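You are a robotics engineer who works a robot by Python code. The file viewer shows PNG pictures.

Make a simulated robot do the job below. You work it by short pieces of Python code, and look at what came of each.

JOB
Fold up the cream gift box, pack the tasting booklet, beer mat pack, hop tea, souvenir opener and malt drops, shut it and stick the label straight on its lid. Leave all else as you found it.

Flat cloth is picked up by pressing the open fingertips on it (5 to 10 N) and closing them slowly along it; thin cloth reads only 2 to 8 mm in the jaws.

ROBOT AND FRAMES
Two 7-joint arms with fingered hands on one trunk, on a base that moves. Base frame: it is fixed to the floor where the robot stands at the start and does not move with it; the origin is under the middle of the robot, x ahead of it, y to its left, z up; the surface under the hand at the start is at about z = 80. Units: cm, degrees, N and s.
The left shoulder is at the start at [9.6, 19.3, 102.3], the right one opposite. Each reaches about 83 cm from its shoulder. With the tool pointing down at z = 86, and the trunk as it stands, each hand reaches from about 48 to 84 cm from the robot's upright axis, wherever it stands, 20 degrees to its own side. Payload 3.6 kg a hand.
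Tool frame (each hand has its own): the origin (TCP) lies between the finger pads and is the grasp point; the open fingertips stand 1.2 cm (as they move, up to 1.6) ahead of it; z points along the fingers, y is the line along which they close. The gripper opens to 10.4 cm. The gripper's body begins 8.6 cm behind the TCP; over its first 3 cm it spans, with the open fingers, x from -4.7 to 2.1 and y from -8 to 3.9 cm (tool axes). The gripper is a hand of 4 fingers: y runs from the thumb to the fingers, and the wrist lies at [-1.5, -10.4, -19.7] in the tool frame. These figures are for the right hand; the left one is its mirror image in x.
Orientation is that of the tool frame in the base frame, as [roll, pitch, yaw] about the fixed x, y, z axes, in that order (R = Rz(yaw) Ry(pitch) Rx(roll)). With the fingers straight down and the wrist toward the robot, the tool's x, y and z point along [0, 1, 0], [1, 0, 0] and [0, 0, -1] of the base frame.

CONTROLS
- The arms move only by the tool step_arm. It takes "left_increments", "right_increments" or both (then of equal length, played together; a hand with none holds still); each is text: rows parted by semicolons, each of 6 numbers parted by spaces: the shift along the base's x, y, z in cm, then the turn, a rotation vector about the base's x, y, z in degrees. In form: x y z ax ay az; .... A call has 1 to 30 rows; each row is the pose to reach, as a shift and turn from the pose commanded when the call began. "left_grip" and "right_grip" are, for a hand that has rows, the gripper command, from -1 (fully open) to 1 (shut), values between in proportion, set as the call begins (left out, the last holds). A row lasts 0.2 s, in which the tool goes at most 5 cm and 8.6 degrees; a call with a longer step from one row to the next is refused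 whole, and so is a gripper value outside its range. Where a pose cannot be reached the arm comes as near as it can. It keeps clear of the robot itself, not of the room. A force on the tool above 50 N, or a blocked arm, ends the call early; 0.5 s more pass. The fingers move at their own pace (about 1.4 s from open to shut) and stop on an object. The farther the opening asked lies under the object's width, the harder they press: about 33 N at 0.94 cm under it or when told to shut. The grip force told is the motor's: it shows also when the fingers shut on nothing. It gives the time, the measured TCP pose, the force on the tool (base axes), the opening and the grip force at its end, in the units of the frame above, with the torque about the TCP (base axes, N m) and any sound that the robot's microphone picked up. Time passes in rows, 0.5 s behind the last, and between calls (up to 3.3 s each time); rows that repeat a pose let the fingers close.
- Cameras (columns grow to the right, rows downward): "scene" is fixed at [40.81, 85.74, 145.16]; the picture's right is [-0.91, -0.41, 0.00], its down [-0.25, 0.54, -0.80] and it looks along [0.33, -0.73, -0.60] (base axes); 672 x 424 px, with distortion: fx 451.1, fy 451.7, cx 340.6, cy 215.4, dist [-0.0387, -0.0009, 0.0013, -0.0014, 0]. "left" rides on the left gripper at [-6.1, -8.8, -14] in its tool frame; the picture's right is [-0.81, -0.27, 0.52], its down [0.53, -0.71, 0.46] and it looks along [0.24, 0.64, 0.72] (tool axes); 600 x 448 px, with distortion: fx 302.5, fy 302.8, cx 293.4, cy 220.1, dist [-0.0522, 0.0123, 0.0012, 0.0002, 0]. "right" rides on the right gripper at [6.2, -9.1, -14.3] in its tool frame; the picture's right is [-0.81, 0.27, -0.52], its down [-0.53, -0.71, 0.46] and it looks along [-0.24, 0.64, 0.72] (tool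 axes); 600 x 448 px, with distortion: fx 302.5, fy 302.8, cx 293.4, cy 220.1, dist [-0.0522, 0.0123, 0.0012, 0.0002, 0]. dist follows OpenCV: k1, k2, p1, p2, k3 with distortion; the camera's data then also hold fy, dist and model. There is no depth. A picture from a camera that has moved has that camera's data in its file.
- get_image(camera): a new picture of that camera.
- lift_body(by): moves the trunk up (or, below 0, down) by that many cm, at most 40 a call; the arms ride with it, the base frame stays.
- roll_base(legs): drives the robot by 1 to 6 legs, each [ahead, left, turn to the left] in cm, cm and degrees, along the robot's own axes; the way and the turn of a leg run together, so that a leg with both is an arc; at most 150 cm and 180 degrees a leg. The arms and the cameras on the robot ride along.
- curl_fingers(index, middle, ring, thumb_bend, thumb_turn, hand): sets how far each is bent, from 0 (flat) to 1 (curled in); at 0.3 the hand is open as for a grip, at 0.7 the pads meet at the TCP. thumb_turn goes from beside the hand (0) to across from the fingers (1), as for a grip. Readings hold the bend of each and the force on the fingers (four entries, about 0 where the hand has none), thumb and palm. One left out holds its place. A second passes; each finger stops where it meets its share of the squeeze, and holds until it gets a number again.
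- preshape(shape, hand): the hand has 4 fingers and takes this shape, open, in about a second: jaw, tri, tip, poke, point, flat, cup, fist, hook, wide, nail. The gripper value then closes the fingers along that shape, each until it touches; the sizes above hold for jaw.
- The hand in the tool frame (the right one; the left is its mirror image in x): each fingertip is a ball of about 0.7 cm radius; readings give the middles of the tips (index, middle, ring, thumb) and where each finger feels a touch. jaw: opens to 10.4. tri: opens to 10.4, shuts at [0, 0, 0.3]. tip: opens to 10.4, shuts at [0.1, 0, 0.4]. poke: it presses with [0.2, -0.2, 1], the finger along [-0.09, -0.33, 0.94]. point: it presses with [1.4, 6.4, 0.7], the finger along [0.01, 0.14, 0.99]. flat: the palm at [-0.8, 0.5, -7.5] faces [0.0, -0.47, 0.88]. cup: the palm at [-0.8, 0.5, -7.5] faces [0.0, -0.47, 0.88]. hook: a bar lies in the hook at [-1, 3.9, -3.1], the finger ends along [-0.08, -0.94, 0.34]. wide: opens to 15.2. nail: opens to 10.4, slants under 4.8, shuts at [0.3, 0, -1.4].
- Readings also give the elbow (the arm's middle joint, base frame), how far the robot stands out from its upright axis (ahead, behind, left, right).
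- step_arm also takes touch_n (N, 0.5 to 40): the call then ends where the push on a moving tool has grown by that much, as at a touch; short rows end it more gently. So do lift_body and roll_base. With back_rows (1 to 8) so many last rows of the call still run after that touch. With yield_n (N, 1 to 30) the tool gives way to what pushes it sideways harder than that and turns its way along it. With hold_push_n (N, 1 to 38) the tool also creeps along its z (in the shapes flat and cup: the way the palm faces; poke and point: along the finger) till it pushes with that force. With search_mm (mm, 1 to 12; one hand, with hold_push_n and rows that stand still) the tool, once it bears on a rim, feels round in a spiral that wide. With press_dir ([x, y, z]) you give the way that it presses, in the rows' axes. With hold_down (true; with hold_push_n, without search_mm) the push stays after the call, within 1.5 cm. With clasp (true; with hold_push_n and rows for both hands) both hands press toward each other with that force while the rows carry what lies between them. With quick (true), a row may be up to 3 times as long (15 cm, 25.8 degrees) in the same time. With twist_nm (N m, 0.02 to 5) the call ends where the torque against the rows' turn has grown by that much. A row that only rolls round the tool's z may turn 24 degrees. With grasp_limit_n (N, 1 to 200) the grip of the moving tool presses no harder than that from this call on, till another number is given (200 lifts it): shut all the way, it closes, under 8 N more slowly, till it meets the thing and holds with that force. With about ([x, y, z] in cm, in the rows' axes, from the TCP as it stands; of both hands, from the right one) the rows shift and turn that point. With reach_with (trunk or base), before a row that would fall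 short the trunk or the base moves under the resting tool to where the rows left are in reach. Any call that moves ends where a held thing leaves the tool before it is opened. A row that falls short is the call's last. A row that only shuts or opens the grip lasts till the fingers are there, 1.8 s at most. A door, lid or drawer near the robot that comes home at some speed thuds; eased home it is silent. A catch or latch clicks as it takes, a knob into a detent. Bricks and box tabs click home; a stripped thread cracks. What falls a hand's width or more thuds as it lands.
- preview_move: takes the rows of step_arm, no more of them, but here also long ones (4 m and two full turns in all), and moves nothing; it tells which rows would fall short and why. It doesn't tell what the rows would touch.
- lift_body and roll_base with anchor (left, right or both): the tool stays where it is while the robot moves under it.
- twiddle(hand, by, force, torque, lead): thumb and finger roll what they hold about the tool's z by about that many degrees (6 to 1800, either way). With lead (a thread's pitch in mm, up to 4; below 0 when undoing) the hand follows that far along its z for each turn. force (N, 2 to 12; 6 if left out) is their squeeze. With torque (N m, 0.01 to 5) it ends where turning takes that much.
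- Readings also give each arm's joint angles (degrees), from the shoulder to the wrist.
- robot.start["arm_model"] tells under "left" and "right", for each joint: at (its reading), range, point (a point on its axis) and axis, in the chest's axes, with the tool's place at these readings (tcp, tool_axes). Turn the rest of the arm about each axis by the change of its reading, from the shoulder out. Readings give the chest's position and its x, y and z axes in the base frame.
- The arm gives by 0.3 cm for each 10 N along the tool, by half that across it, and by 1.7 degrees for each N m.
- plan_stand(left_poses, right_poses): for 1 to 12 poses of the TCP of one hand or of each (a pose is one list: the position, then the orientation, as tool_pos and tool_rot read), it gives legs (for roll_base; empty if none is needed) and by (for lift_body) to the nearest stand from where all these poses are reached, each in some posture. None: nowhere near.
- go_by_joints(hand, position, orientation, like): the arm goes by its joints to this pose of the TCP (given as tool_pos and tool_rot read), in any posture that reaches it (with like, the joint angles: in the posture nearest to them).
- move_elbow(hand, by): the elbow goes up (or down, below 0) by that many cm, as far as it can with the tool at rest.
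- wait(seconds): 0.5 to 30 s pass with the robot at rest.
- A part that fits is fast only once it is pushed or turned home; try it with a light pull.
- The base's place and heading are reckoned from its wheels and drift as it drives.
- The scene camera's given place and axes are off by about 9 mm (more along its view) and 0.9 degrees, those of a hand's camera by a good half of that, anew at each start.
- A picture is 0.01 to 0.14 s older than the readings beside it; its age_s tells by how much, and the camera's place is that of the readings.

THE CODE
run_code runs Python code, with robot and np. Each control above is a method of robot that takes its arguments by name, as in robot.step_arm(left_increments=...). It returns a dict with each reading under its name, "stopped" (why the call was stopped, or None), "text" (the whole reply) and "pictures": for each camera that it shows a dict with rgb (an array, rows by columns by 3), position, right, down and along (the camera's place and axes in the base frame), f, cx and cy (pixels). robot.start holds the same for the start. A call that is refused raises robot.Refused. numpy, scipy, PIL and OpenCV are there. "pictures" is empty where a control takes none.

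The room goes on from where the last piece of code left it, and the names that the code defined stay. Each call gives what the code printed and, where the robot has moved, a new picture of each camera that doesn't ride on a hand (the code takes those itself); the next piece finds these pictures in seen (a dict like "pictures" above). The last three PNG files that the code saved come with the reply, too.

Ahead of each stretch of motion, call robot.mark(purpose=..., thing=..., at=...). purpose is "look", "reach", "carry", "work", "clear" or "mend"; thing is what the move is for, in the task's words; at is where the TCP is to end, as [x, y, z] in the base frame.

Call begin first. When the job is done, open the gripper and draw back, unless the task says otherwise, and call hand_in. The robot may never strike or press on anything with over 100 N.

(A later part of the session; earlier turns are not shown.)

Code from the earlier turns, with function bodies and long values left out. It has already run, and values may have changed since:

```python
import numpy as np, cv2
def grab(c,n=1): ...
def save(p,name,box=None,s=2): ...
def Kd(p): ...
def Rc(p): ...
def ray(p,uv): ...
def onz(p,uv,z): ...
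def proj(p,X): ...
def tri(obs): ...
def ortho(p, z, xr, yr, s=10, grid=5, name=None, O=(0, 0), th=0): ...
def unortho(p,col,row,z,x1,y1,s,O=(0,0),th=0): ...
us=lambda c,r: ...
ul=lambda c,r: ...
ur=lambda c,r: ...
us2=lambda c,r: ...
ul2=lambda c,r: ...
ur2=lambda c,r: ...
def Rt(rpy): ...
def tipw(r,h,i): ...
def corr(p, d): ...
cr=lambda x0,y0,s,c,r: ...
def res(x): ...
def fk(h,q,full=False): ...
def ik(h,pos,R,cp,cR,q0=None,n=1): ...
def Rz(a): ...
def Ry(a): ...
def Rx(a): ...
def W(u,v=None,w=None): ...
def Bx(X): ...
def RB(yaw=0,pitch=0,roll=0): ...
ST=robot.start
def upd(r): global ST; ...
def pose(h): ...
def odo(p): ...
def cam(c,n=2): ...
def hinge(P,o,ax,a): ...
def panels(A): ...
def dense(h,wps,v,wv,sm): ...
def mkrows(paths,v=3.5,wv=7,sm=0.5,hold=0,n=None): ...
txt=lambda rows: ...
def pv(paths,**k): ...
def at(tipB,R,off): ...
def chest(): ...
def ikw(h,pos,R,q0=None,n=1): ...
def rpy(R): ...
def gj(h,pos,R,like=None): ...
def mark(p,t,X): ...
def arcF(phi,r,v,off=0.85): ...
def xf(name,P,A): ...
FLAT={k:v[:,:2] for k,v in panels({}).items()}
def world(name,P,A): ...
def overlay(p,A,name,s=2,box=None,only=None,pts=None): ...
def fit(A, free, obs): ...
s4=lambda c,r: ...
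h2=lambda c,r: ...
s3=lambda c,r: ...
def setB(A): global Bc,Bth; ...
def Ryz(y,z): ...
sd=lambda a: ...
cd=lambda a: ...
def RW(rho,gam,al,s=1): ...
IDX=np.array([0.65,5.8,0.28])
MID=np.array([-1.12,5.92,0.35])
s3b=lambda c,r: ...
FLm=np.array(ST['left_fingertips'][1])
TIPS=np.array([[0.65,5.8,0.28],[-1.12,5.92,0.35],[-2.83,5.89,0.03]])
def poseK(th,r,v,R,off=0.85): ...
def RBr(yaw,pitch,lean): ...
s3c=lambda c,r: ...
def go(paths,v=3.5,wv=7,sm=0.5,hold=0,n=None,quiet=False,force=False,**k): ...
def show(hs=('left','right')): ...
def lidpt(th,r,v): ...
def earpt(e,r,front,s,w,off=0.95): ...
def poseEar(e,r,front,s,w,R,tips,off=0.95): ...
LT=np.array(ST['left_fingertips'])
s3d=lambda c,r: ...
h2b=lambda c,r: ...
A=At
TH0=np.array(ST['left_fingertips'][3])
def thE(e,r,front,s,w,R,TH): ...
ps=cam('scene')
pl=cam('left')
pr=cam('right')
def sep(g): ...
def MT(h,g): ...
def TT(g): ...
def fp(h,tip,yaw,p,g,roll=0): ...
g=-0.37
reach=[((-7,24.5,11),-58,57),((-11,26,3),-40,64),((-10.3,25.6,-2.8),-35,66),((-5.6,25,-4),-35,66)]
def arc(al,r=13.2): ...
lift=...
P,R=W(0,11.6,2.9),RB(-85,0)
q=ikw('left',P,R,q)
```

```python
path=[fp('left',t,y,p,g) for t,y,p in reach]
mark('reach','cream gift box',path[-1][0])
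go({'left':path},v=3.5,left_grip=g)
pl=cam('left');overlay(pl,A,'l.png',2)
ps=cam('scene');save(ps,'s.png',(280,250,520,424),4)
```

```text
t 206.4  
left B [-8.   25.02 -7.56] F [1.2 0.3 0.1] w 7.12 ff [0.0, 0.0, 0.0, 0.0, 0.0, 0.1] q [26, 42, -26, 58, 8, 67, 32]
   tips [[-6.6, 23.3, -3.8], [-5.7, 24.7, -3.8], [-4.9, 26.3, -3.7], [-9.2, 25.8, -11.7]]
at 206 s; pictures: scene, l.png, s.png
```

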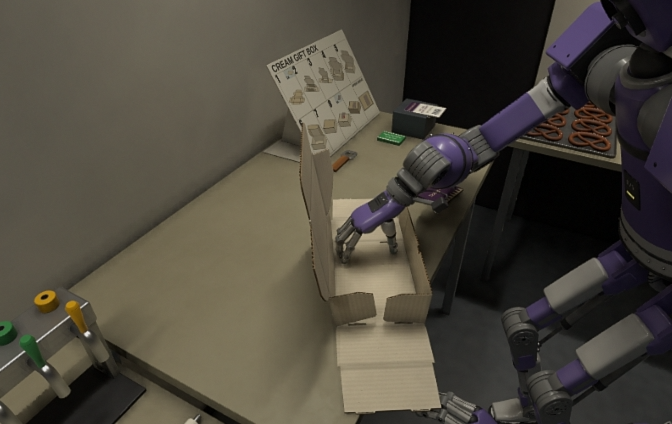

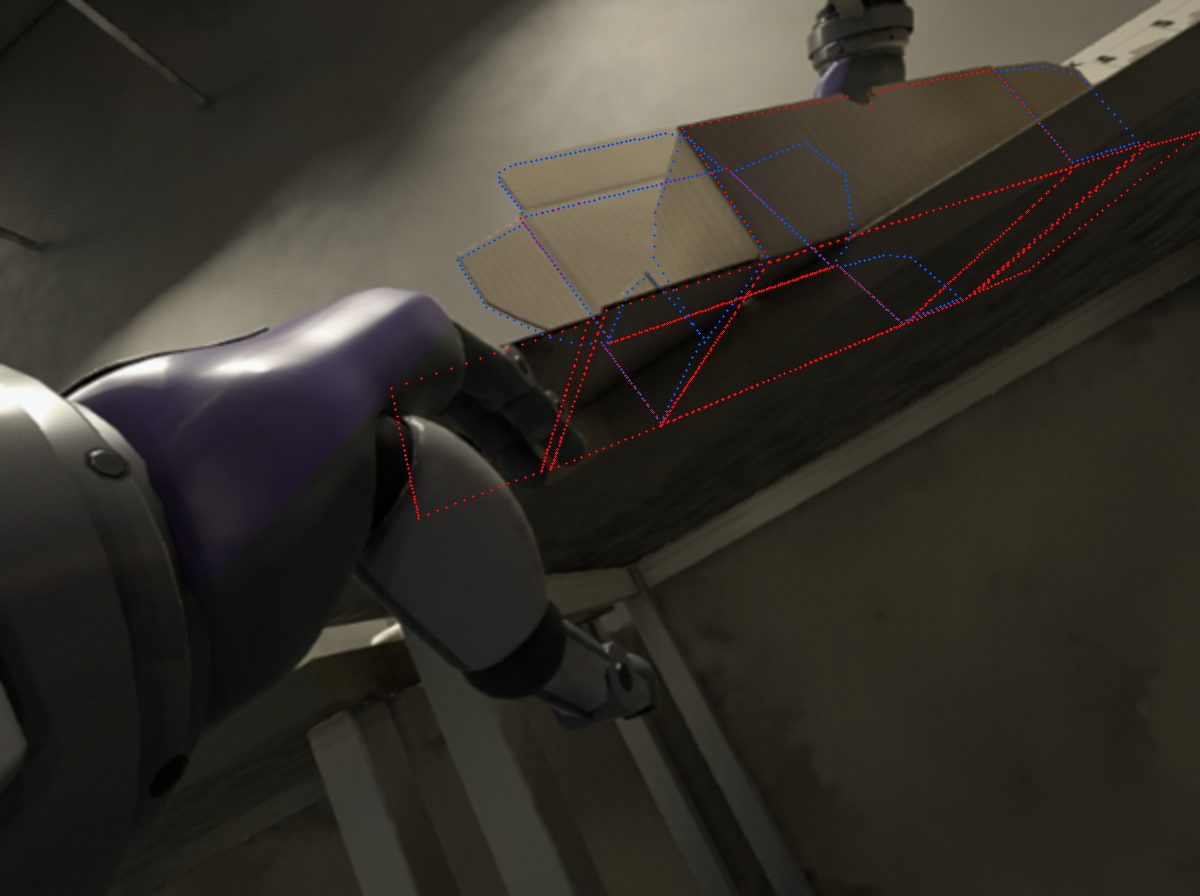

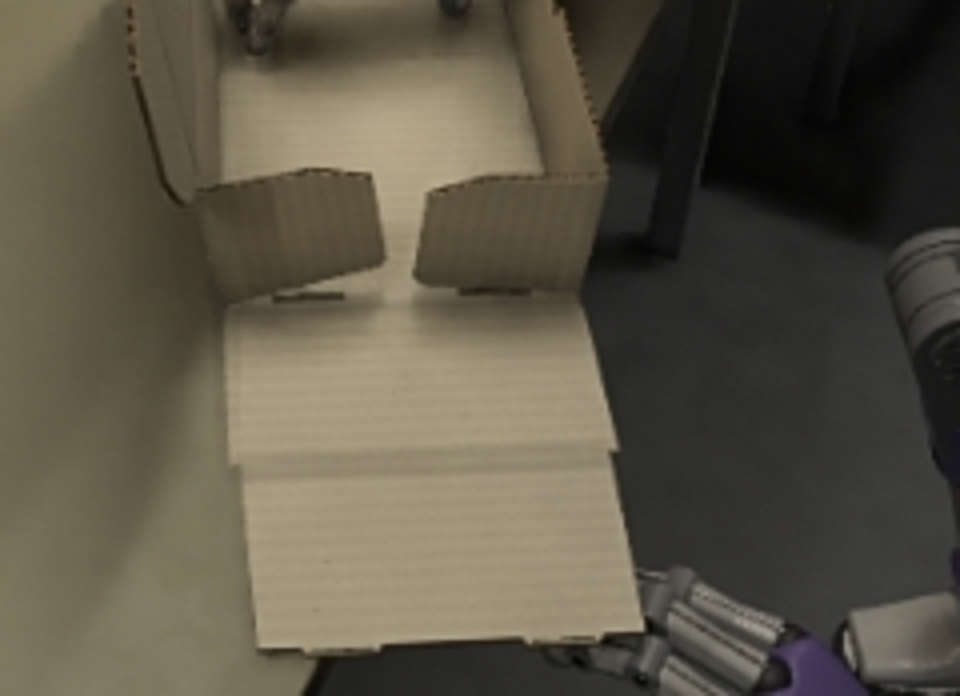

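```python
path=[fp('left',t,y,p,g) for t,y,p in lift[:8]]
mark('work','cream gift box',path[-1][0])
go({'left':path},v=2.6,wv=6)
show(['right'])
pl=cam('left');save(pl,'l.png',None,2)
pr=cam('right');save(pr,'r.png',None,2)
ps=cam('scene');save(ps,'s.png',(280,220,520,394),4)
```

```text
t 209.9  
left B [-1.01 10.08  9.  ] F [-1.   0.7  1.5] w 7.04 ff [0.2, 2.0, 0.0, 0.0, 0.0, 0.1] q [75, 53, -57, 79, -33, 58, 88]
   tips [[-1.0, 6.5, 11.4], [0.6, 6.8, 11.5], [2.3, 7.3, 11.7], [-1.7, 13.1, 5.9]]
t 209.9  
right B [ 0.09 -6.7   1.5 ] F [-1.6 -3.5 26.3] w 9.34 ff [0.1, 11.7, 0.0, 0.0, 13.7, 0.1] q [66, 18, -49, 103, 14, -84, 38]
   tips [[5.3, -5.0, 1.2], [5.7, -6.6, 1.2], [5.9, -8.3, 1.8], [-5.3, -7.9, 1.1]]
at 210 s; pictures: scene, l.png, r.png, s.png
```

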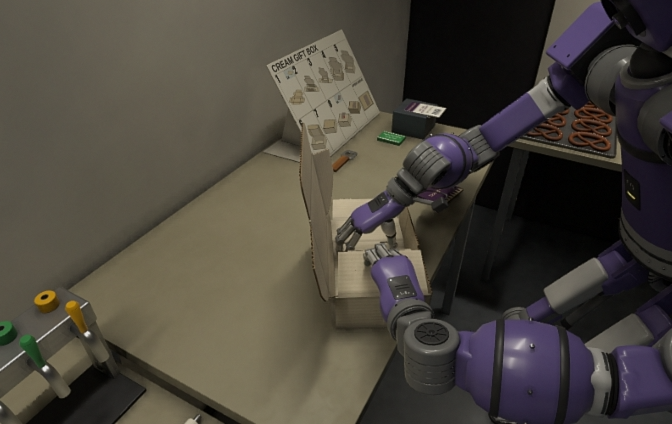

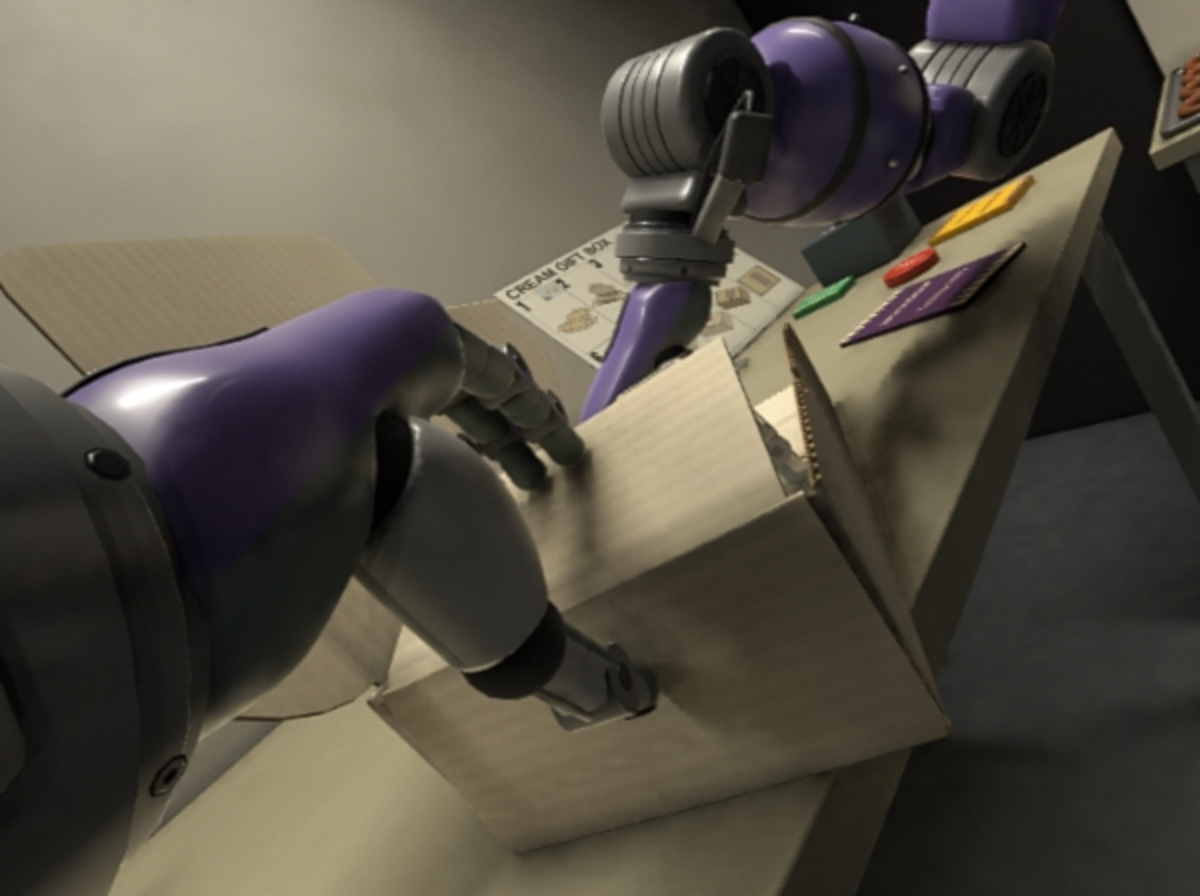

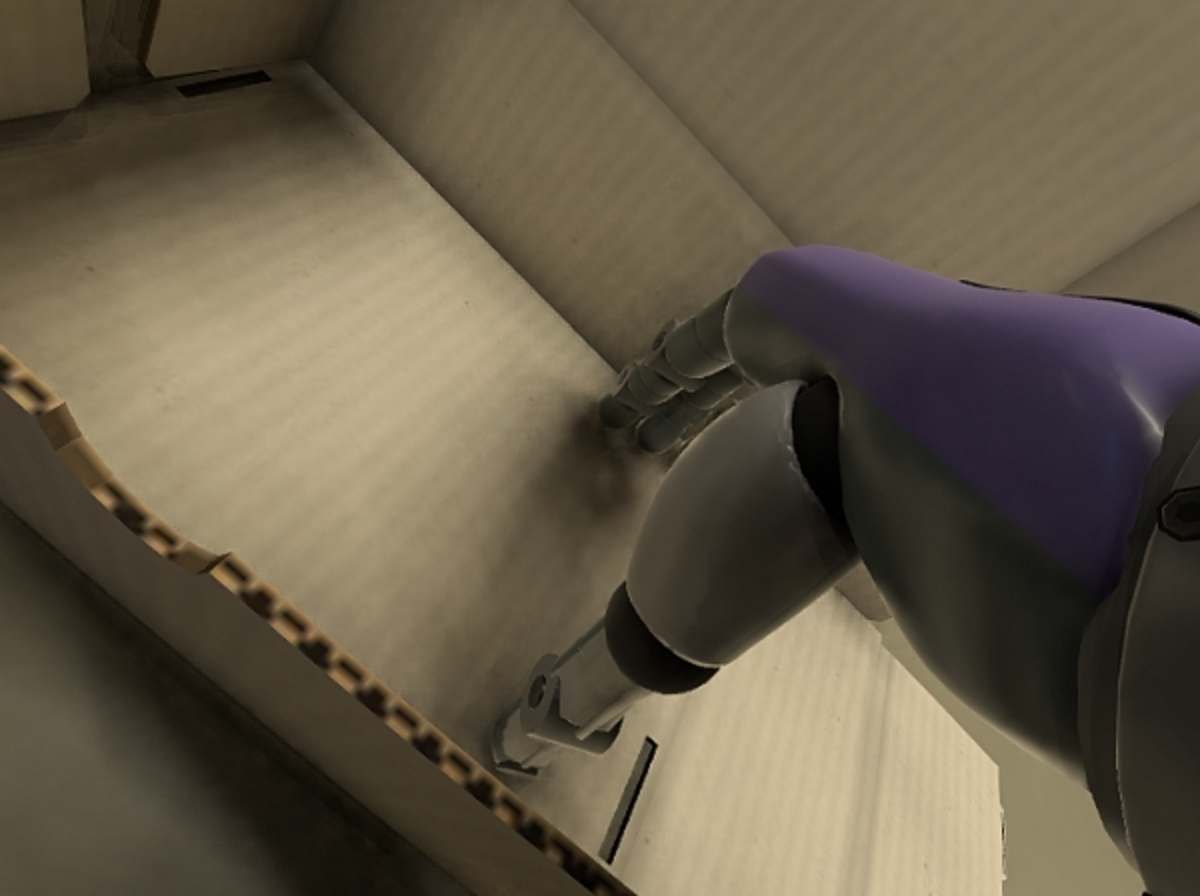

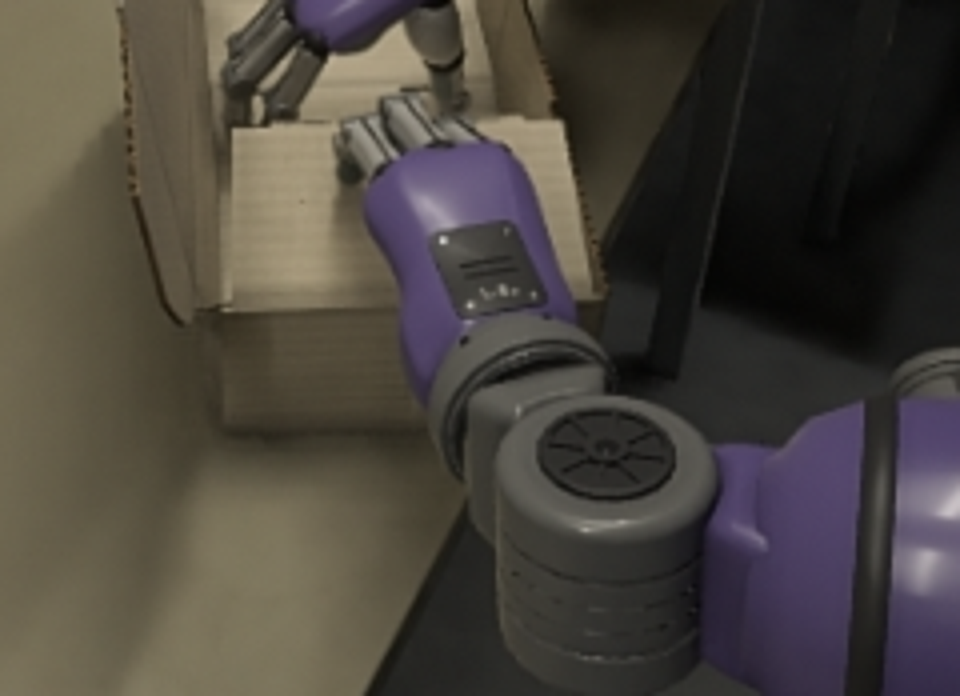

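```python
path=[(W(-1,10.45,8.8),RB(-82,33)),(W(-1,10.25,8.1),RB(-84,25)),(W(-1,10.05,6.2),RB(-86,20)),(W(-1,9.95,4.4),RB(-88,15))]
mark('work','cream gift box',W(-1,11.65,3.1))
go({'left':path},v=1.8,wv=6,left_grip=0.02)
pl=cam('left');save(pl,'l.png',None,2)
pr=cam('right');save(pr,'r.png',None,2)
ps=cam('scene');save(ps,'s.png',(280,220,520,394),4)
```

```text
t 211.8  
left B [-0.95  9.82  4.93] F [-0.1 -0.6  2.6] w 5.19 ff [0.3, 2.1, 0.0, 0.0, 0.0, 0.0] q [90, 49, -71, 79, -57, 62, 104]
   tips [[-1.5, 6.4, 5.4], [0.2, 6.4, 5.4], [2.0, 6.7, 5.8], [-1.0, 13.0, 3.7]]
at 212 s; pictures: scene, l.png, r.png, s.png
```

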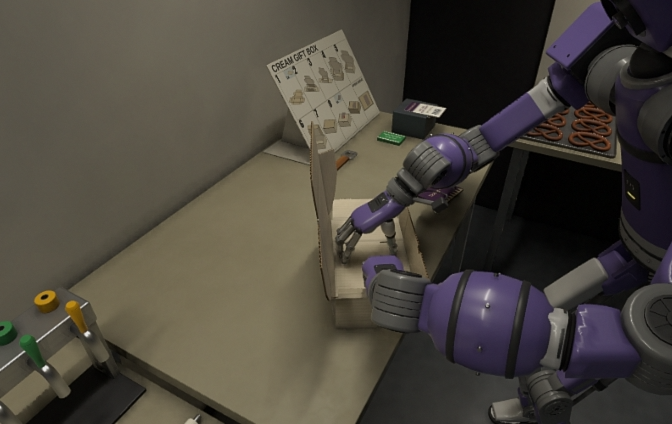

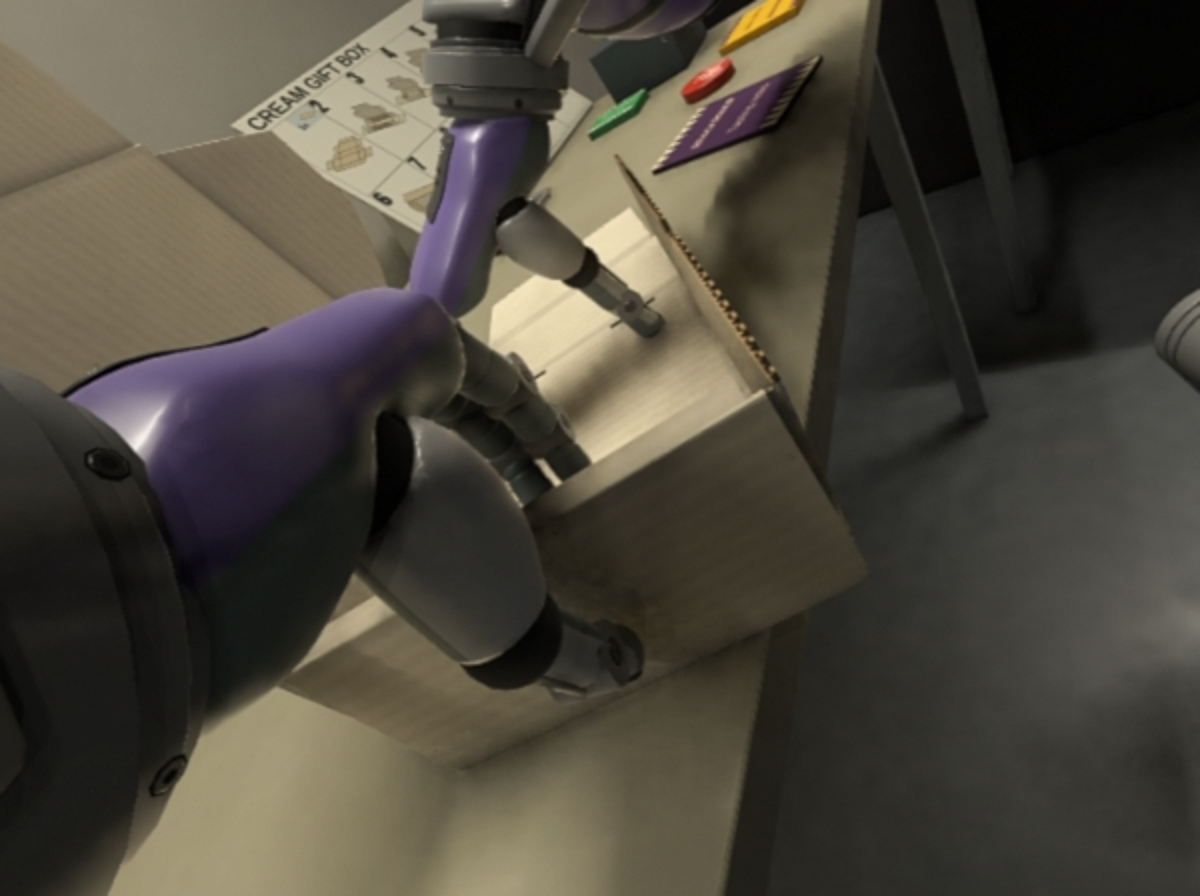

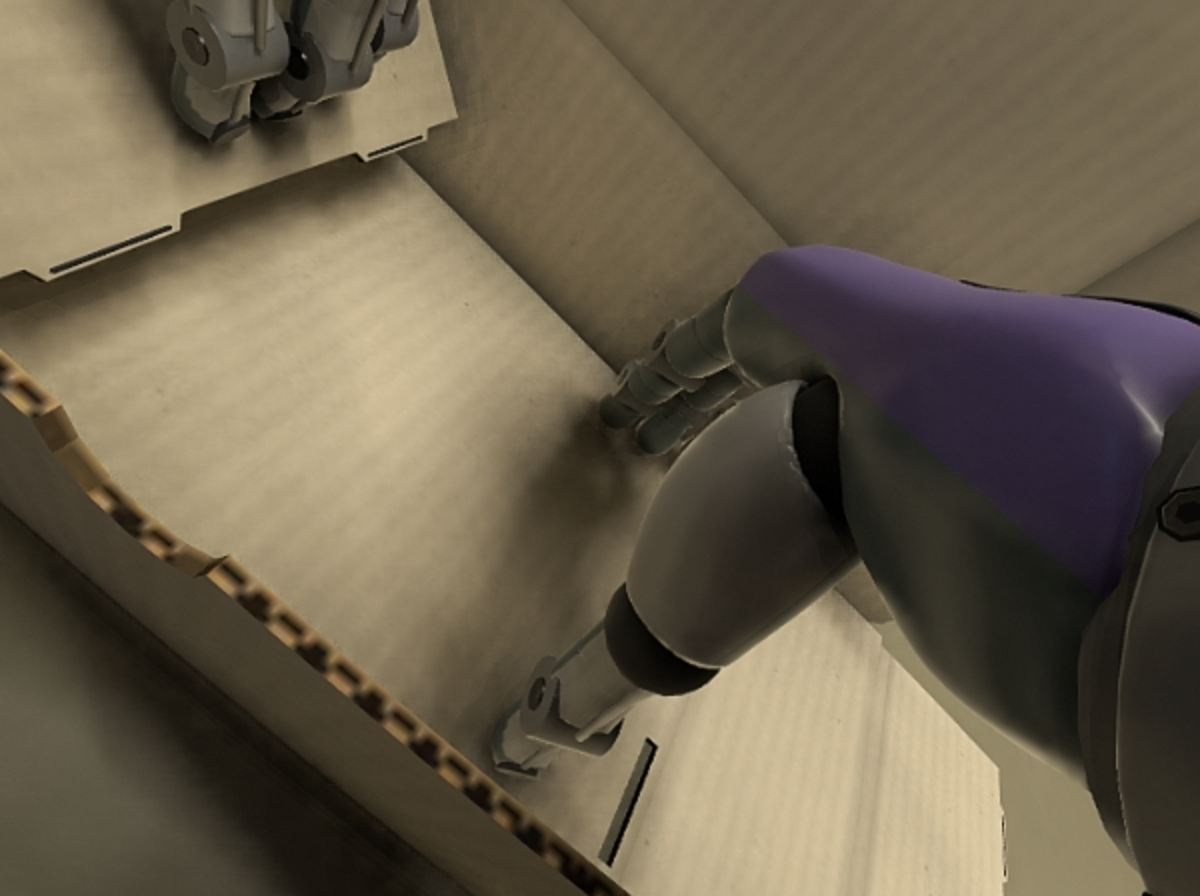

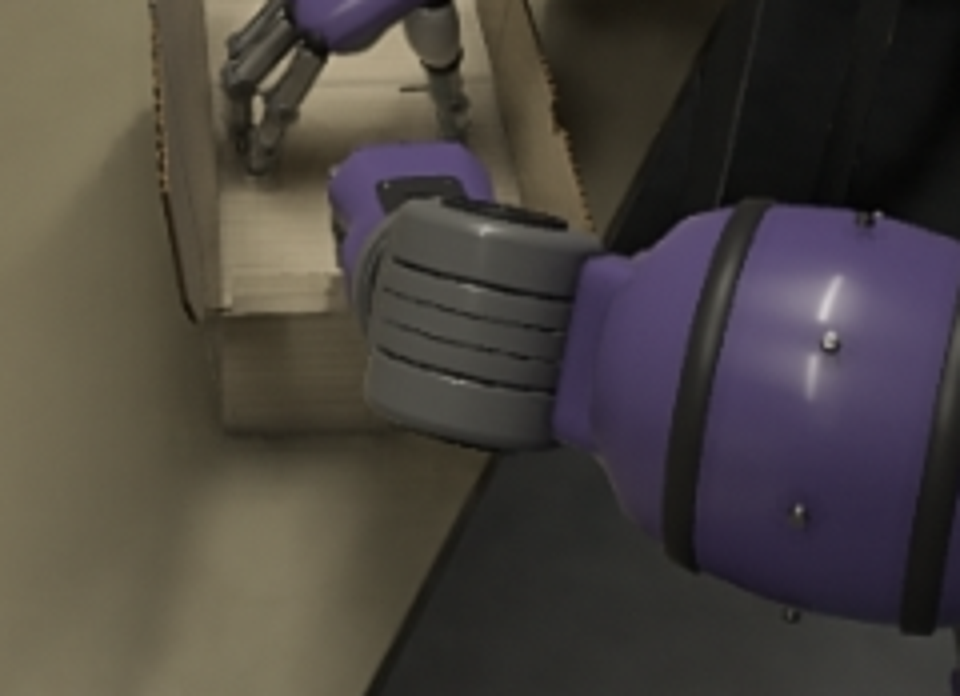

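```python
path=[(W(-0.9,10.7,3.4),RB(-89,8)),(W(-0.8,11.65,2.8),RB(-89,2))]
go({'left':path},v=1.2,wv=6,hold=2,left_grip=1,grasp_limit_n=14)
print(ST['text'])
pl=cam('left');save(pl,'l.png',None,2)
pr=cam('right');save(pr,'r.png',None,2)
```

```text
t 213.9  
left B [-0.75 11.37  3.28] F [-0.5 -4.3  0.5] w 3.12 ff [2.8, 1.3, 0.0, 0.0, 0.7, 0.1] q [96, 47, -78, 80, -69, 64, 113]
   tips [[-1.3, 9.1, 2.9], [0.3, 9.0, 3.1], [2.0, 8.9, 3.4], [-0.9, 12.9, 3.1]]
time_s: 213.9
left_tool_pos: [56.06, 31.63, 83.08]
left_tool_rot: [178.2, 0.1, 27.0]
left_force: [1.5, -4.1, 0.5]
left_mean force: [0.76, -3.27, 0.87]
left_wrist_torque: [0.01, -0.02, -0.02]
left_gripper_width: 3.12
left_grasp_force: 10.8
left_shape: jaw
left_bend: [0.58, 0.57, 0.57, 0.61, 1.0]
left_finger forces: [2.8, 1.3, 0.0, 0.0, 0.7, 0.1]
left_fingertips: [[-0.63, 2.29, 0.42], [0.98, 2.4, 0.3], [2.73, 2.5, -0.06], [-0.13, -1.5, 0.13]]
left_touch: [[-0.59, 1.8, 0.45], [1.05, 1.8, 0.5], -, [-0.14, -0.75, 0.12]]
left_joint angles: [96.0, 47.0, -77.9, 80.0, -68.6, 63.5, 112.7]
left_elbow: [24.14, 42.94, 106.82]
right_tool_pos: [64.84, 15.79, 81.37]
right_tool_rot: [178.9, 3.0, 128.5]
right_force: [-0.9, -2.4, 26.1]
right_mean force: [-0.94, -1.79, 25.59]
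right_still pressing with: 26
right_wrist_torque: [-0.1, 0.09, -0.07]
right_gripper_width: 9.27
right_grasp_force: 0.0
right_shape: jaw
right_bend: [0.34, 0.34, 0.34, 0.35, 0.98]
right_finger forces: [0.0, 12.3, 0.1, 0.0, 13.0, 0.1]
right_fingertips: [[0.58, 5.42, 0.39], [-1.08, 5.49, 0.44], [-2.8, 5.38, 0.0], [-0.02, -5.54, 0.28]]
right_touch: [-, [-0.75, 5.57, 1.16], -, [0.25, -6.11, 0.86]]
right_joint angles: [65.5, 17.6, -49.1, 102.9, 13.8, -84.2, 38.2]
right_elbow: [50.78, -18.36, 92.15]
left joints allow a turn about the tool's z of: [310.0, -40.0]
trunk travel left (down, up): [-38.9, 14.7]
robot x, y, heading: [15.18, -5.79, 25.8]
stands out: [61.8, 26.3, 47.1, 33.5]
chest position: [19.93, -3.58, 116.49]
chest axes: [[0.7887, 0.3774, -0.4854], [-0.4314, 0.9022, 0.0004], [0.438, 0.209, 0.8743]]
stops so far: 1, the hardest at 56 N
at 215 s; pictures: scene, l.png, r.png
```

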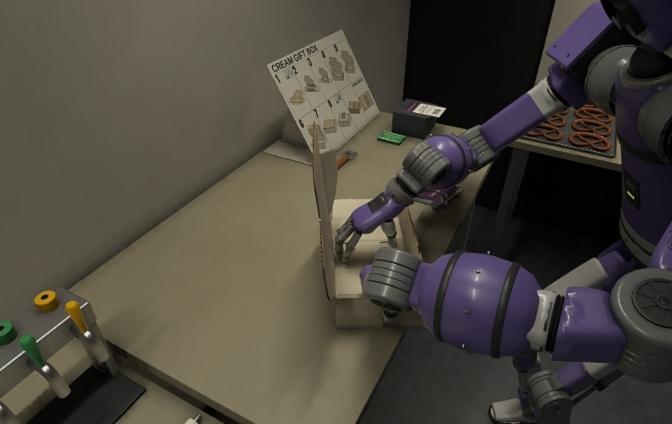

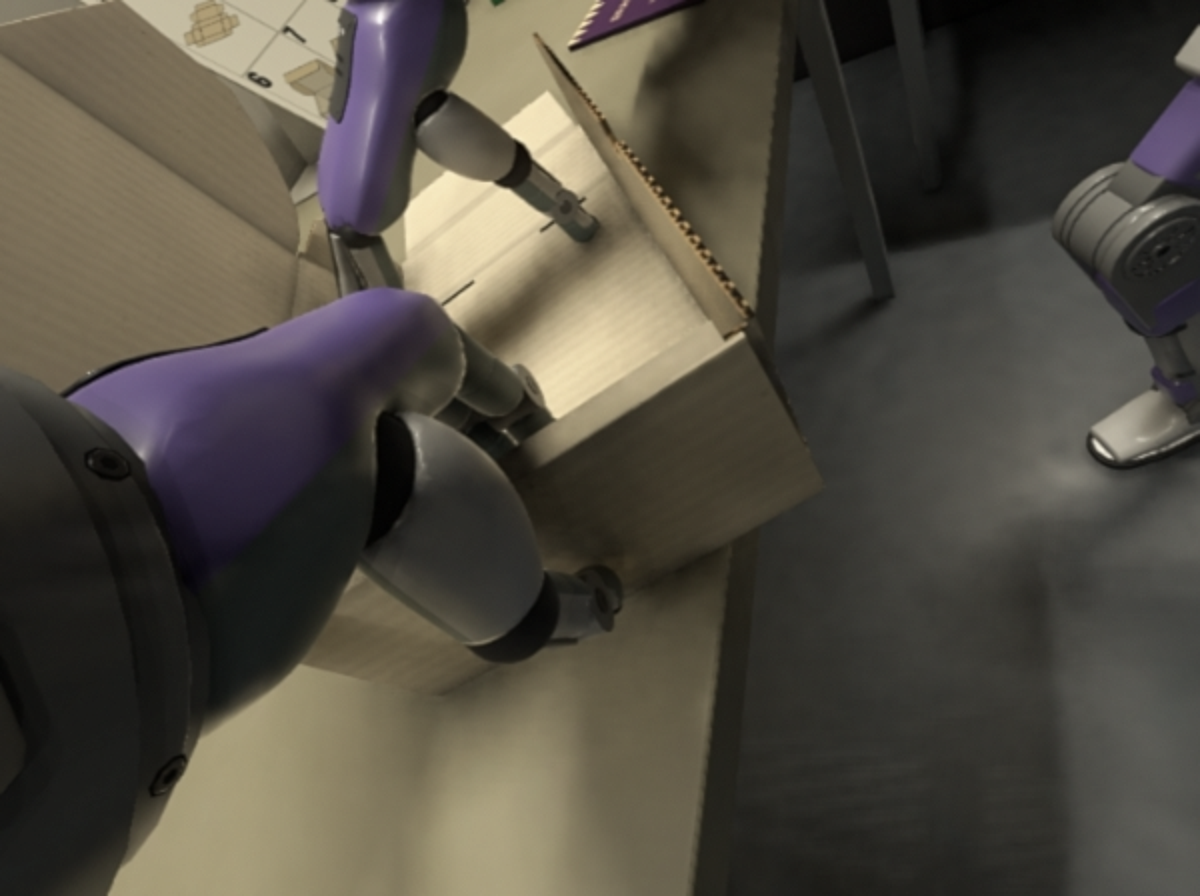

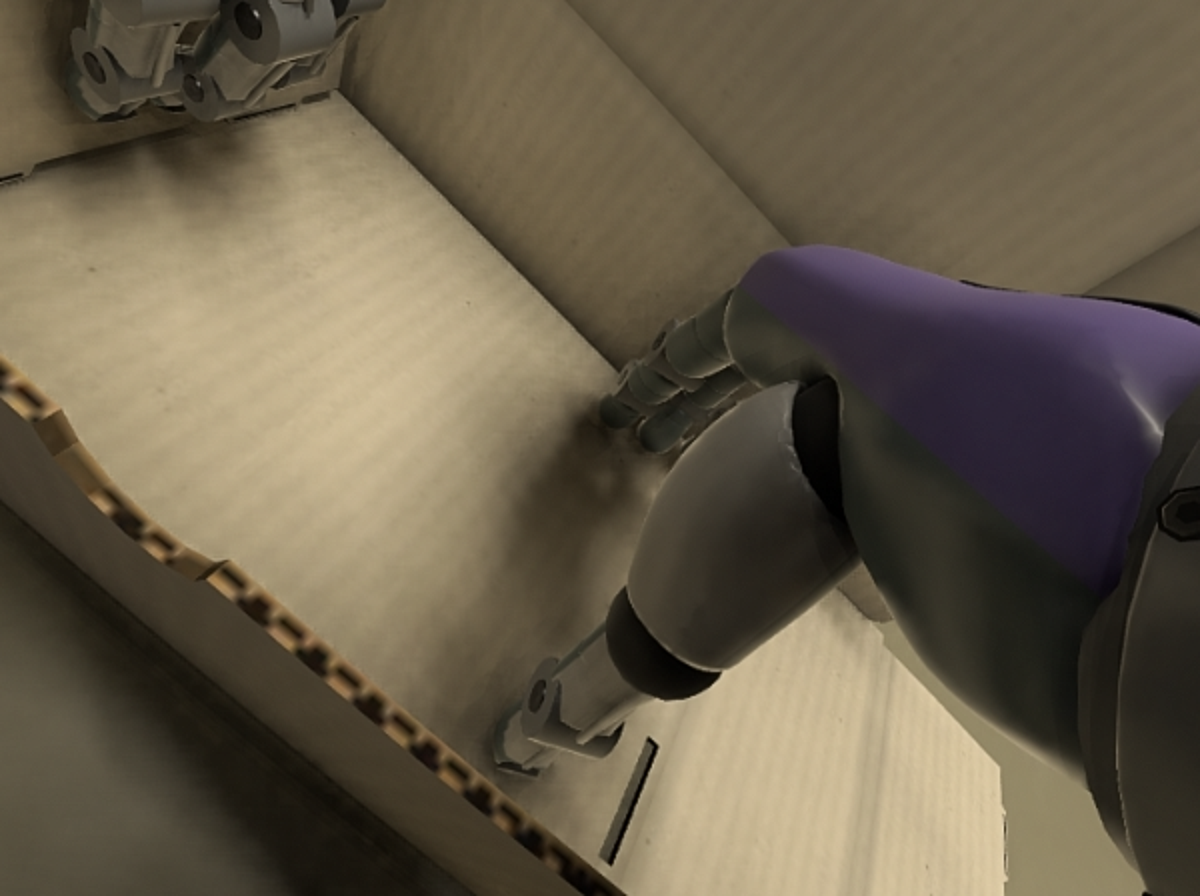

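```python
r=robot.get_image(camera='right');print(r['text'][:1500]);print([k for k in r])
pr=cam('right');save(pr,'r.png',(0,0,240,130),5)
```

```text
taken
['stopped', 'text', 'taken', 'pictures']
at 215 s; pictures: r.png
```

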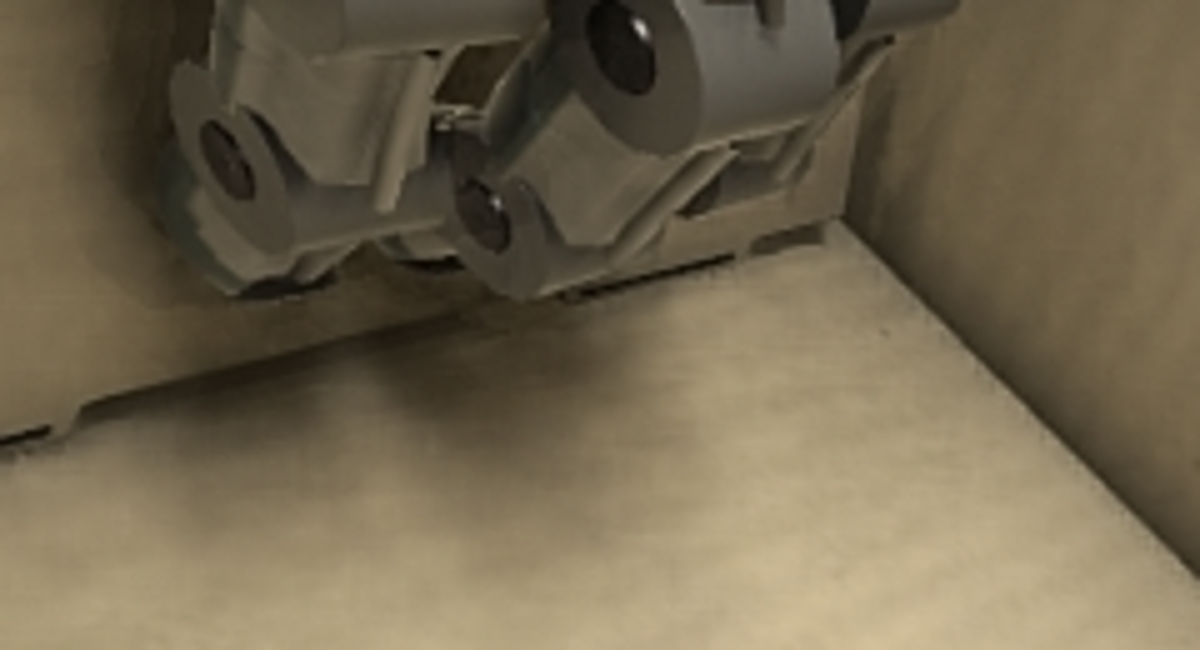

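```python
go({'left':[(W(-0.8,11.65,2.8),RB(-89,2))]},hold=2,left_grip=1,grasp_limit_n=34)
print([l for l in ST['text'].split('\n') if 'left_g' in l or 'touch' in l or 'sound' in l.lower()])
pl=cam('left');save(pl,'l.png',None,2)
pr=cam('right');save(pr,'r.png',(0,0,240,130),5)
```

```text
t 215.7  
left B [-0.66 11.68  3.15] F [-0.5  3.5  0.3] w 1.54 ff [10.2, 5.0, 0.9, 0.0, 19.4, 0.1] q [96, 47, -78, 80, -68, 64, 112]
   tips [[-1.1, 10.1, 2.8], [0.4, 10.0, 2.8], [2.1, 10.0, 3.2], [-0.8, 12.6, 3.0]]
['left_gripper_width: 1.54', 'left_grasp_force: 26.0', 'left_touch: [[-0.49, 0.95, 0.47], [1.19, 1.2, 0.37], [2.85, 1.09, 0.02], [-0.05, -0.47, 0.05]]', 'right_touch: [-, [-0.69, 5.58, 1.17], -, [0.32, -6.04, 0.98]]']
at 216 s; pictures: scene, l.png, r.png
```

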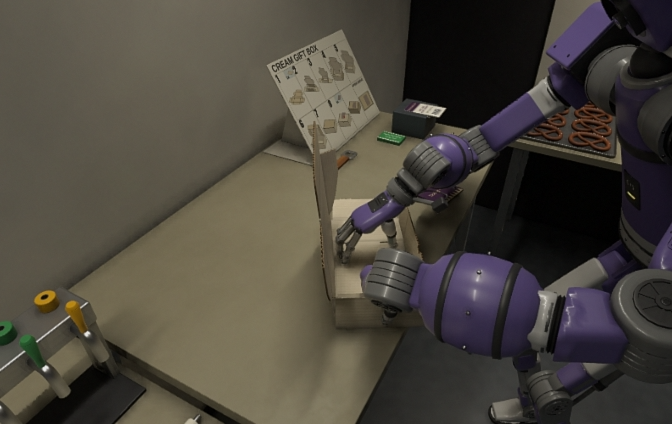

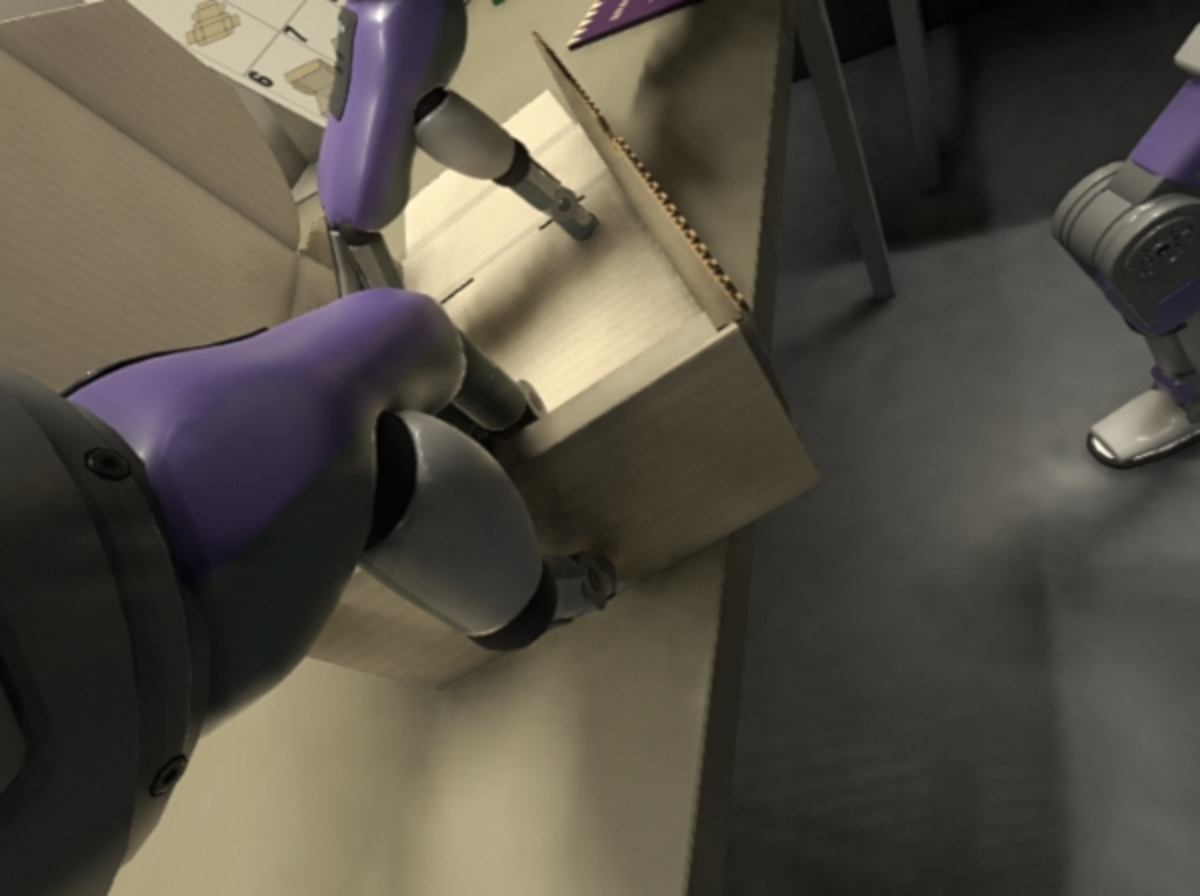

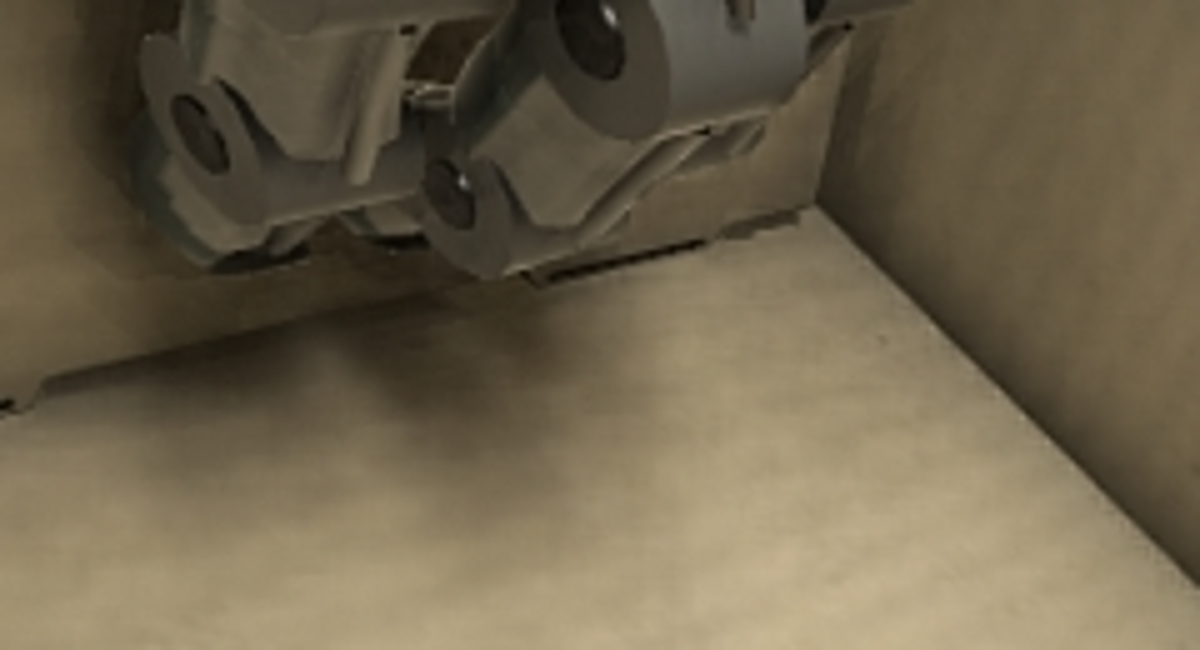

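```python
print('slot',Bx(onz(pr,[h2(178,88),h2(185,98),h2(265,69),h2(272,79)],80.0)).round(2))
print('tab',Bx(onz(pr,[cr(0,0,5,540,290),cr(0,0,5,712,248),cr(0,0,5,20,412),cr(0,0,5,820,205)],80.0)).round(2))
print('R slot',Bx(onz(pr,[h2(648,740),h2(658,746),h2(611,866)],80.0)).round(2))
print('top',Bx(onz(pl,[h2(703,312),h2(718,331),h2(735,322),h2(540,420),h2(540,455),h2(312,660)],79.8+8.2)).round(2))
print('bottom',Bx(onz(pl,[h2(819,480),h2(440,688)],79.8)).round(2))
save(pl,'l.png',(240,120,440,280),6)
ps=cam('scene');save(ps,'s.png',(300,240,440,340),8)
print(ST['text'])
```

```text
slot [[ 2.84 11.76  0.2 ]
 [ 2.74 11.36  0.2 ]
 [ 6.27 11.88  0.2 ]
 [ 6.15 11.43  0.2 ]]
tab [[ 3.1  10.5   0.2 ]
 [ 5.88 10.54  0.2 ]
 [-2.81 10.52  0.2 ]
 [ 8.21 10.85  0.2 ]]
R slot [[ -2.58 -11.59   0.2 ]
 [ -2.52 -11.97   0.2 ]
 [ -5.83 -11.96   0.2 ]]
top [[-7.84 11.1   8.2 ]
 [-7.88 11.91  8.2 ]
 [-8.29 11.96  8.2 ]
 [-3.08 11.12  8.2 ]
 [-2.83 12.16  8.2 ]
 [ 4.98 13.94  8.2 ]]
bottom [[-8.2  11.76  0.  ]
 [ 7.89 11.76  0.  ]]
time_s: 215.7
left_tool_pos: [56.0, 31.95, 82.95]
left_tool_rot: [178.1, 0.0, 27.2]
left_force: [-2.0, 2.9, 0.3]
left_mean force: [-1.21, 1.29, -0.24]
left_wrist_torque: [0.02, 0.03, -0.06]
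left_gripper_width: 1.54
left_grasp_force: 26.0
left_shape: jaw
left_bend: [0.64, 0.64, 0.64, 0.65, 1.0]
left_finger forces: [10.2, 5.0, 0.9, 0.0, 19.4, 0.1]
left_fingertips: [[-0.51, 1.53, 0.38], [1.06, 1.64, 0.4], [2.76, 1.72, -0.04], [-0.14, -0.95, 0.1]]
left_touch: [[-0.49, 0.95, 0.47], [1.19, 1.2, 0.37], [2.85, 1.09, 0.02], [-0.05, -0.47, 0.05]]
left_joint angles: [95.9, 47.2, -77.8, 79.9, -68.5, 63.5, 112.4]
left_elbow: [23.72, 42.6, 107.04]
right_tool_pos: [64.82, 15.83, 81.38]
right_tool_rot: [178.7, 3.0, 128.4]
right_force: [-1.4, -1.4, 24.8]
right_mean force: [-0.13, -2.51, 24.62]
right_still pressing with: 26
right_wrist_torque: [-0.1, -0.01, -0.03]
right_gripper_width: 9.35
right_grasp_force: 0.1
right_shape: jaw
right_bend: [0.34, 0.34, 0.34, 0.34, 0.98]
right_finger forces: [0.0, 13.0, 0.1, 0.0, 12.4, 0.1]
right_fingertips: [[0.58, 5.42, 0.39], [-1.08, 5.49, 0.44], [-2.8, 5.38, 0.0], [-0.02, -5.54, 0.28]]
right_touch: [-, [-0.69, 5.58, 1.17], -, [0.32, -6.04, 0.98]]
right_joint angles: [65.5, 17.6, -49.1, 103.0, 13.7, -84.1, 38.2]
right_elbow: [50.78, -18.36, 92.15]
left joints allow a turn about the tool's z of: [310.0, -40.0]
trunk travel left (down, up): [-38.9, 14.7]
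robot x, y, heading: [15.18, -5.79, 25.8]
stands out: [61.7, 26.3, 47.2, 33.5]
chest position: [19.89, -3.53, 116.49]
chest axes: [[0.7888, 0.3773, -0.4852], [-0.4315, 0.9021, -0.0001], [0.4377, 0.2094, 0.8744]]
stops so far: 1, the hardest at 56 N
at 216 s; pictures: l.png, s.png
```

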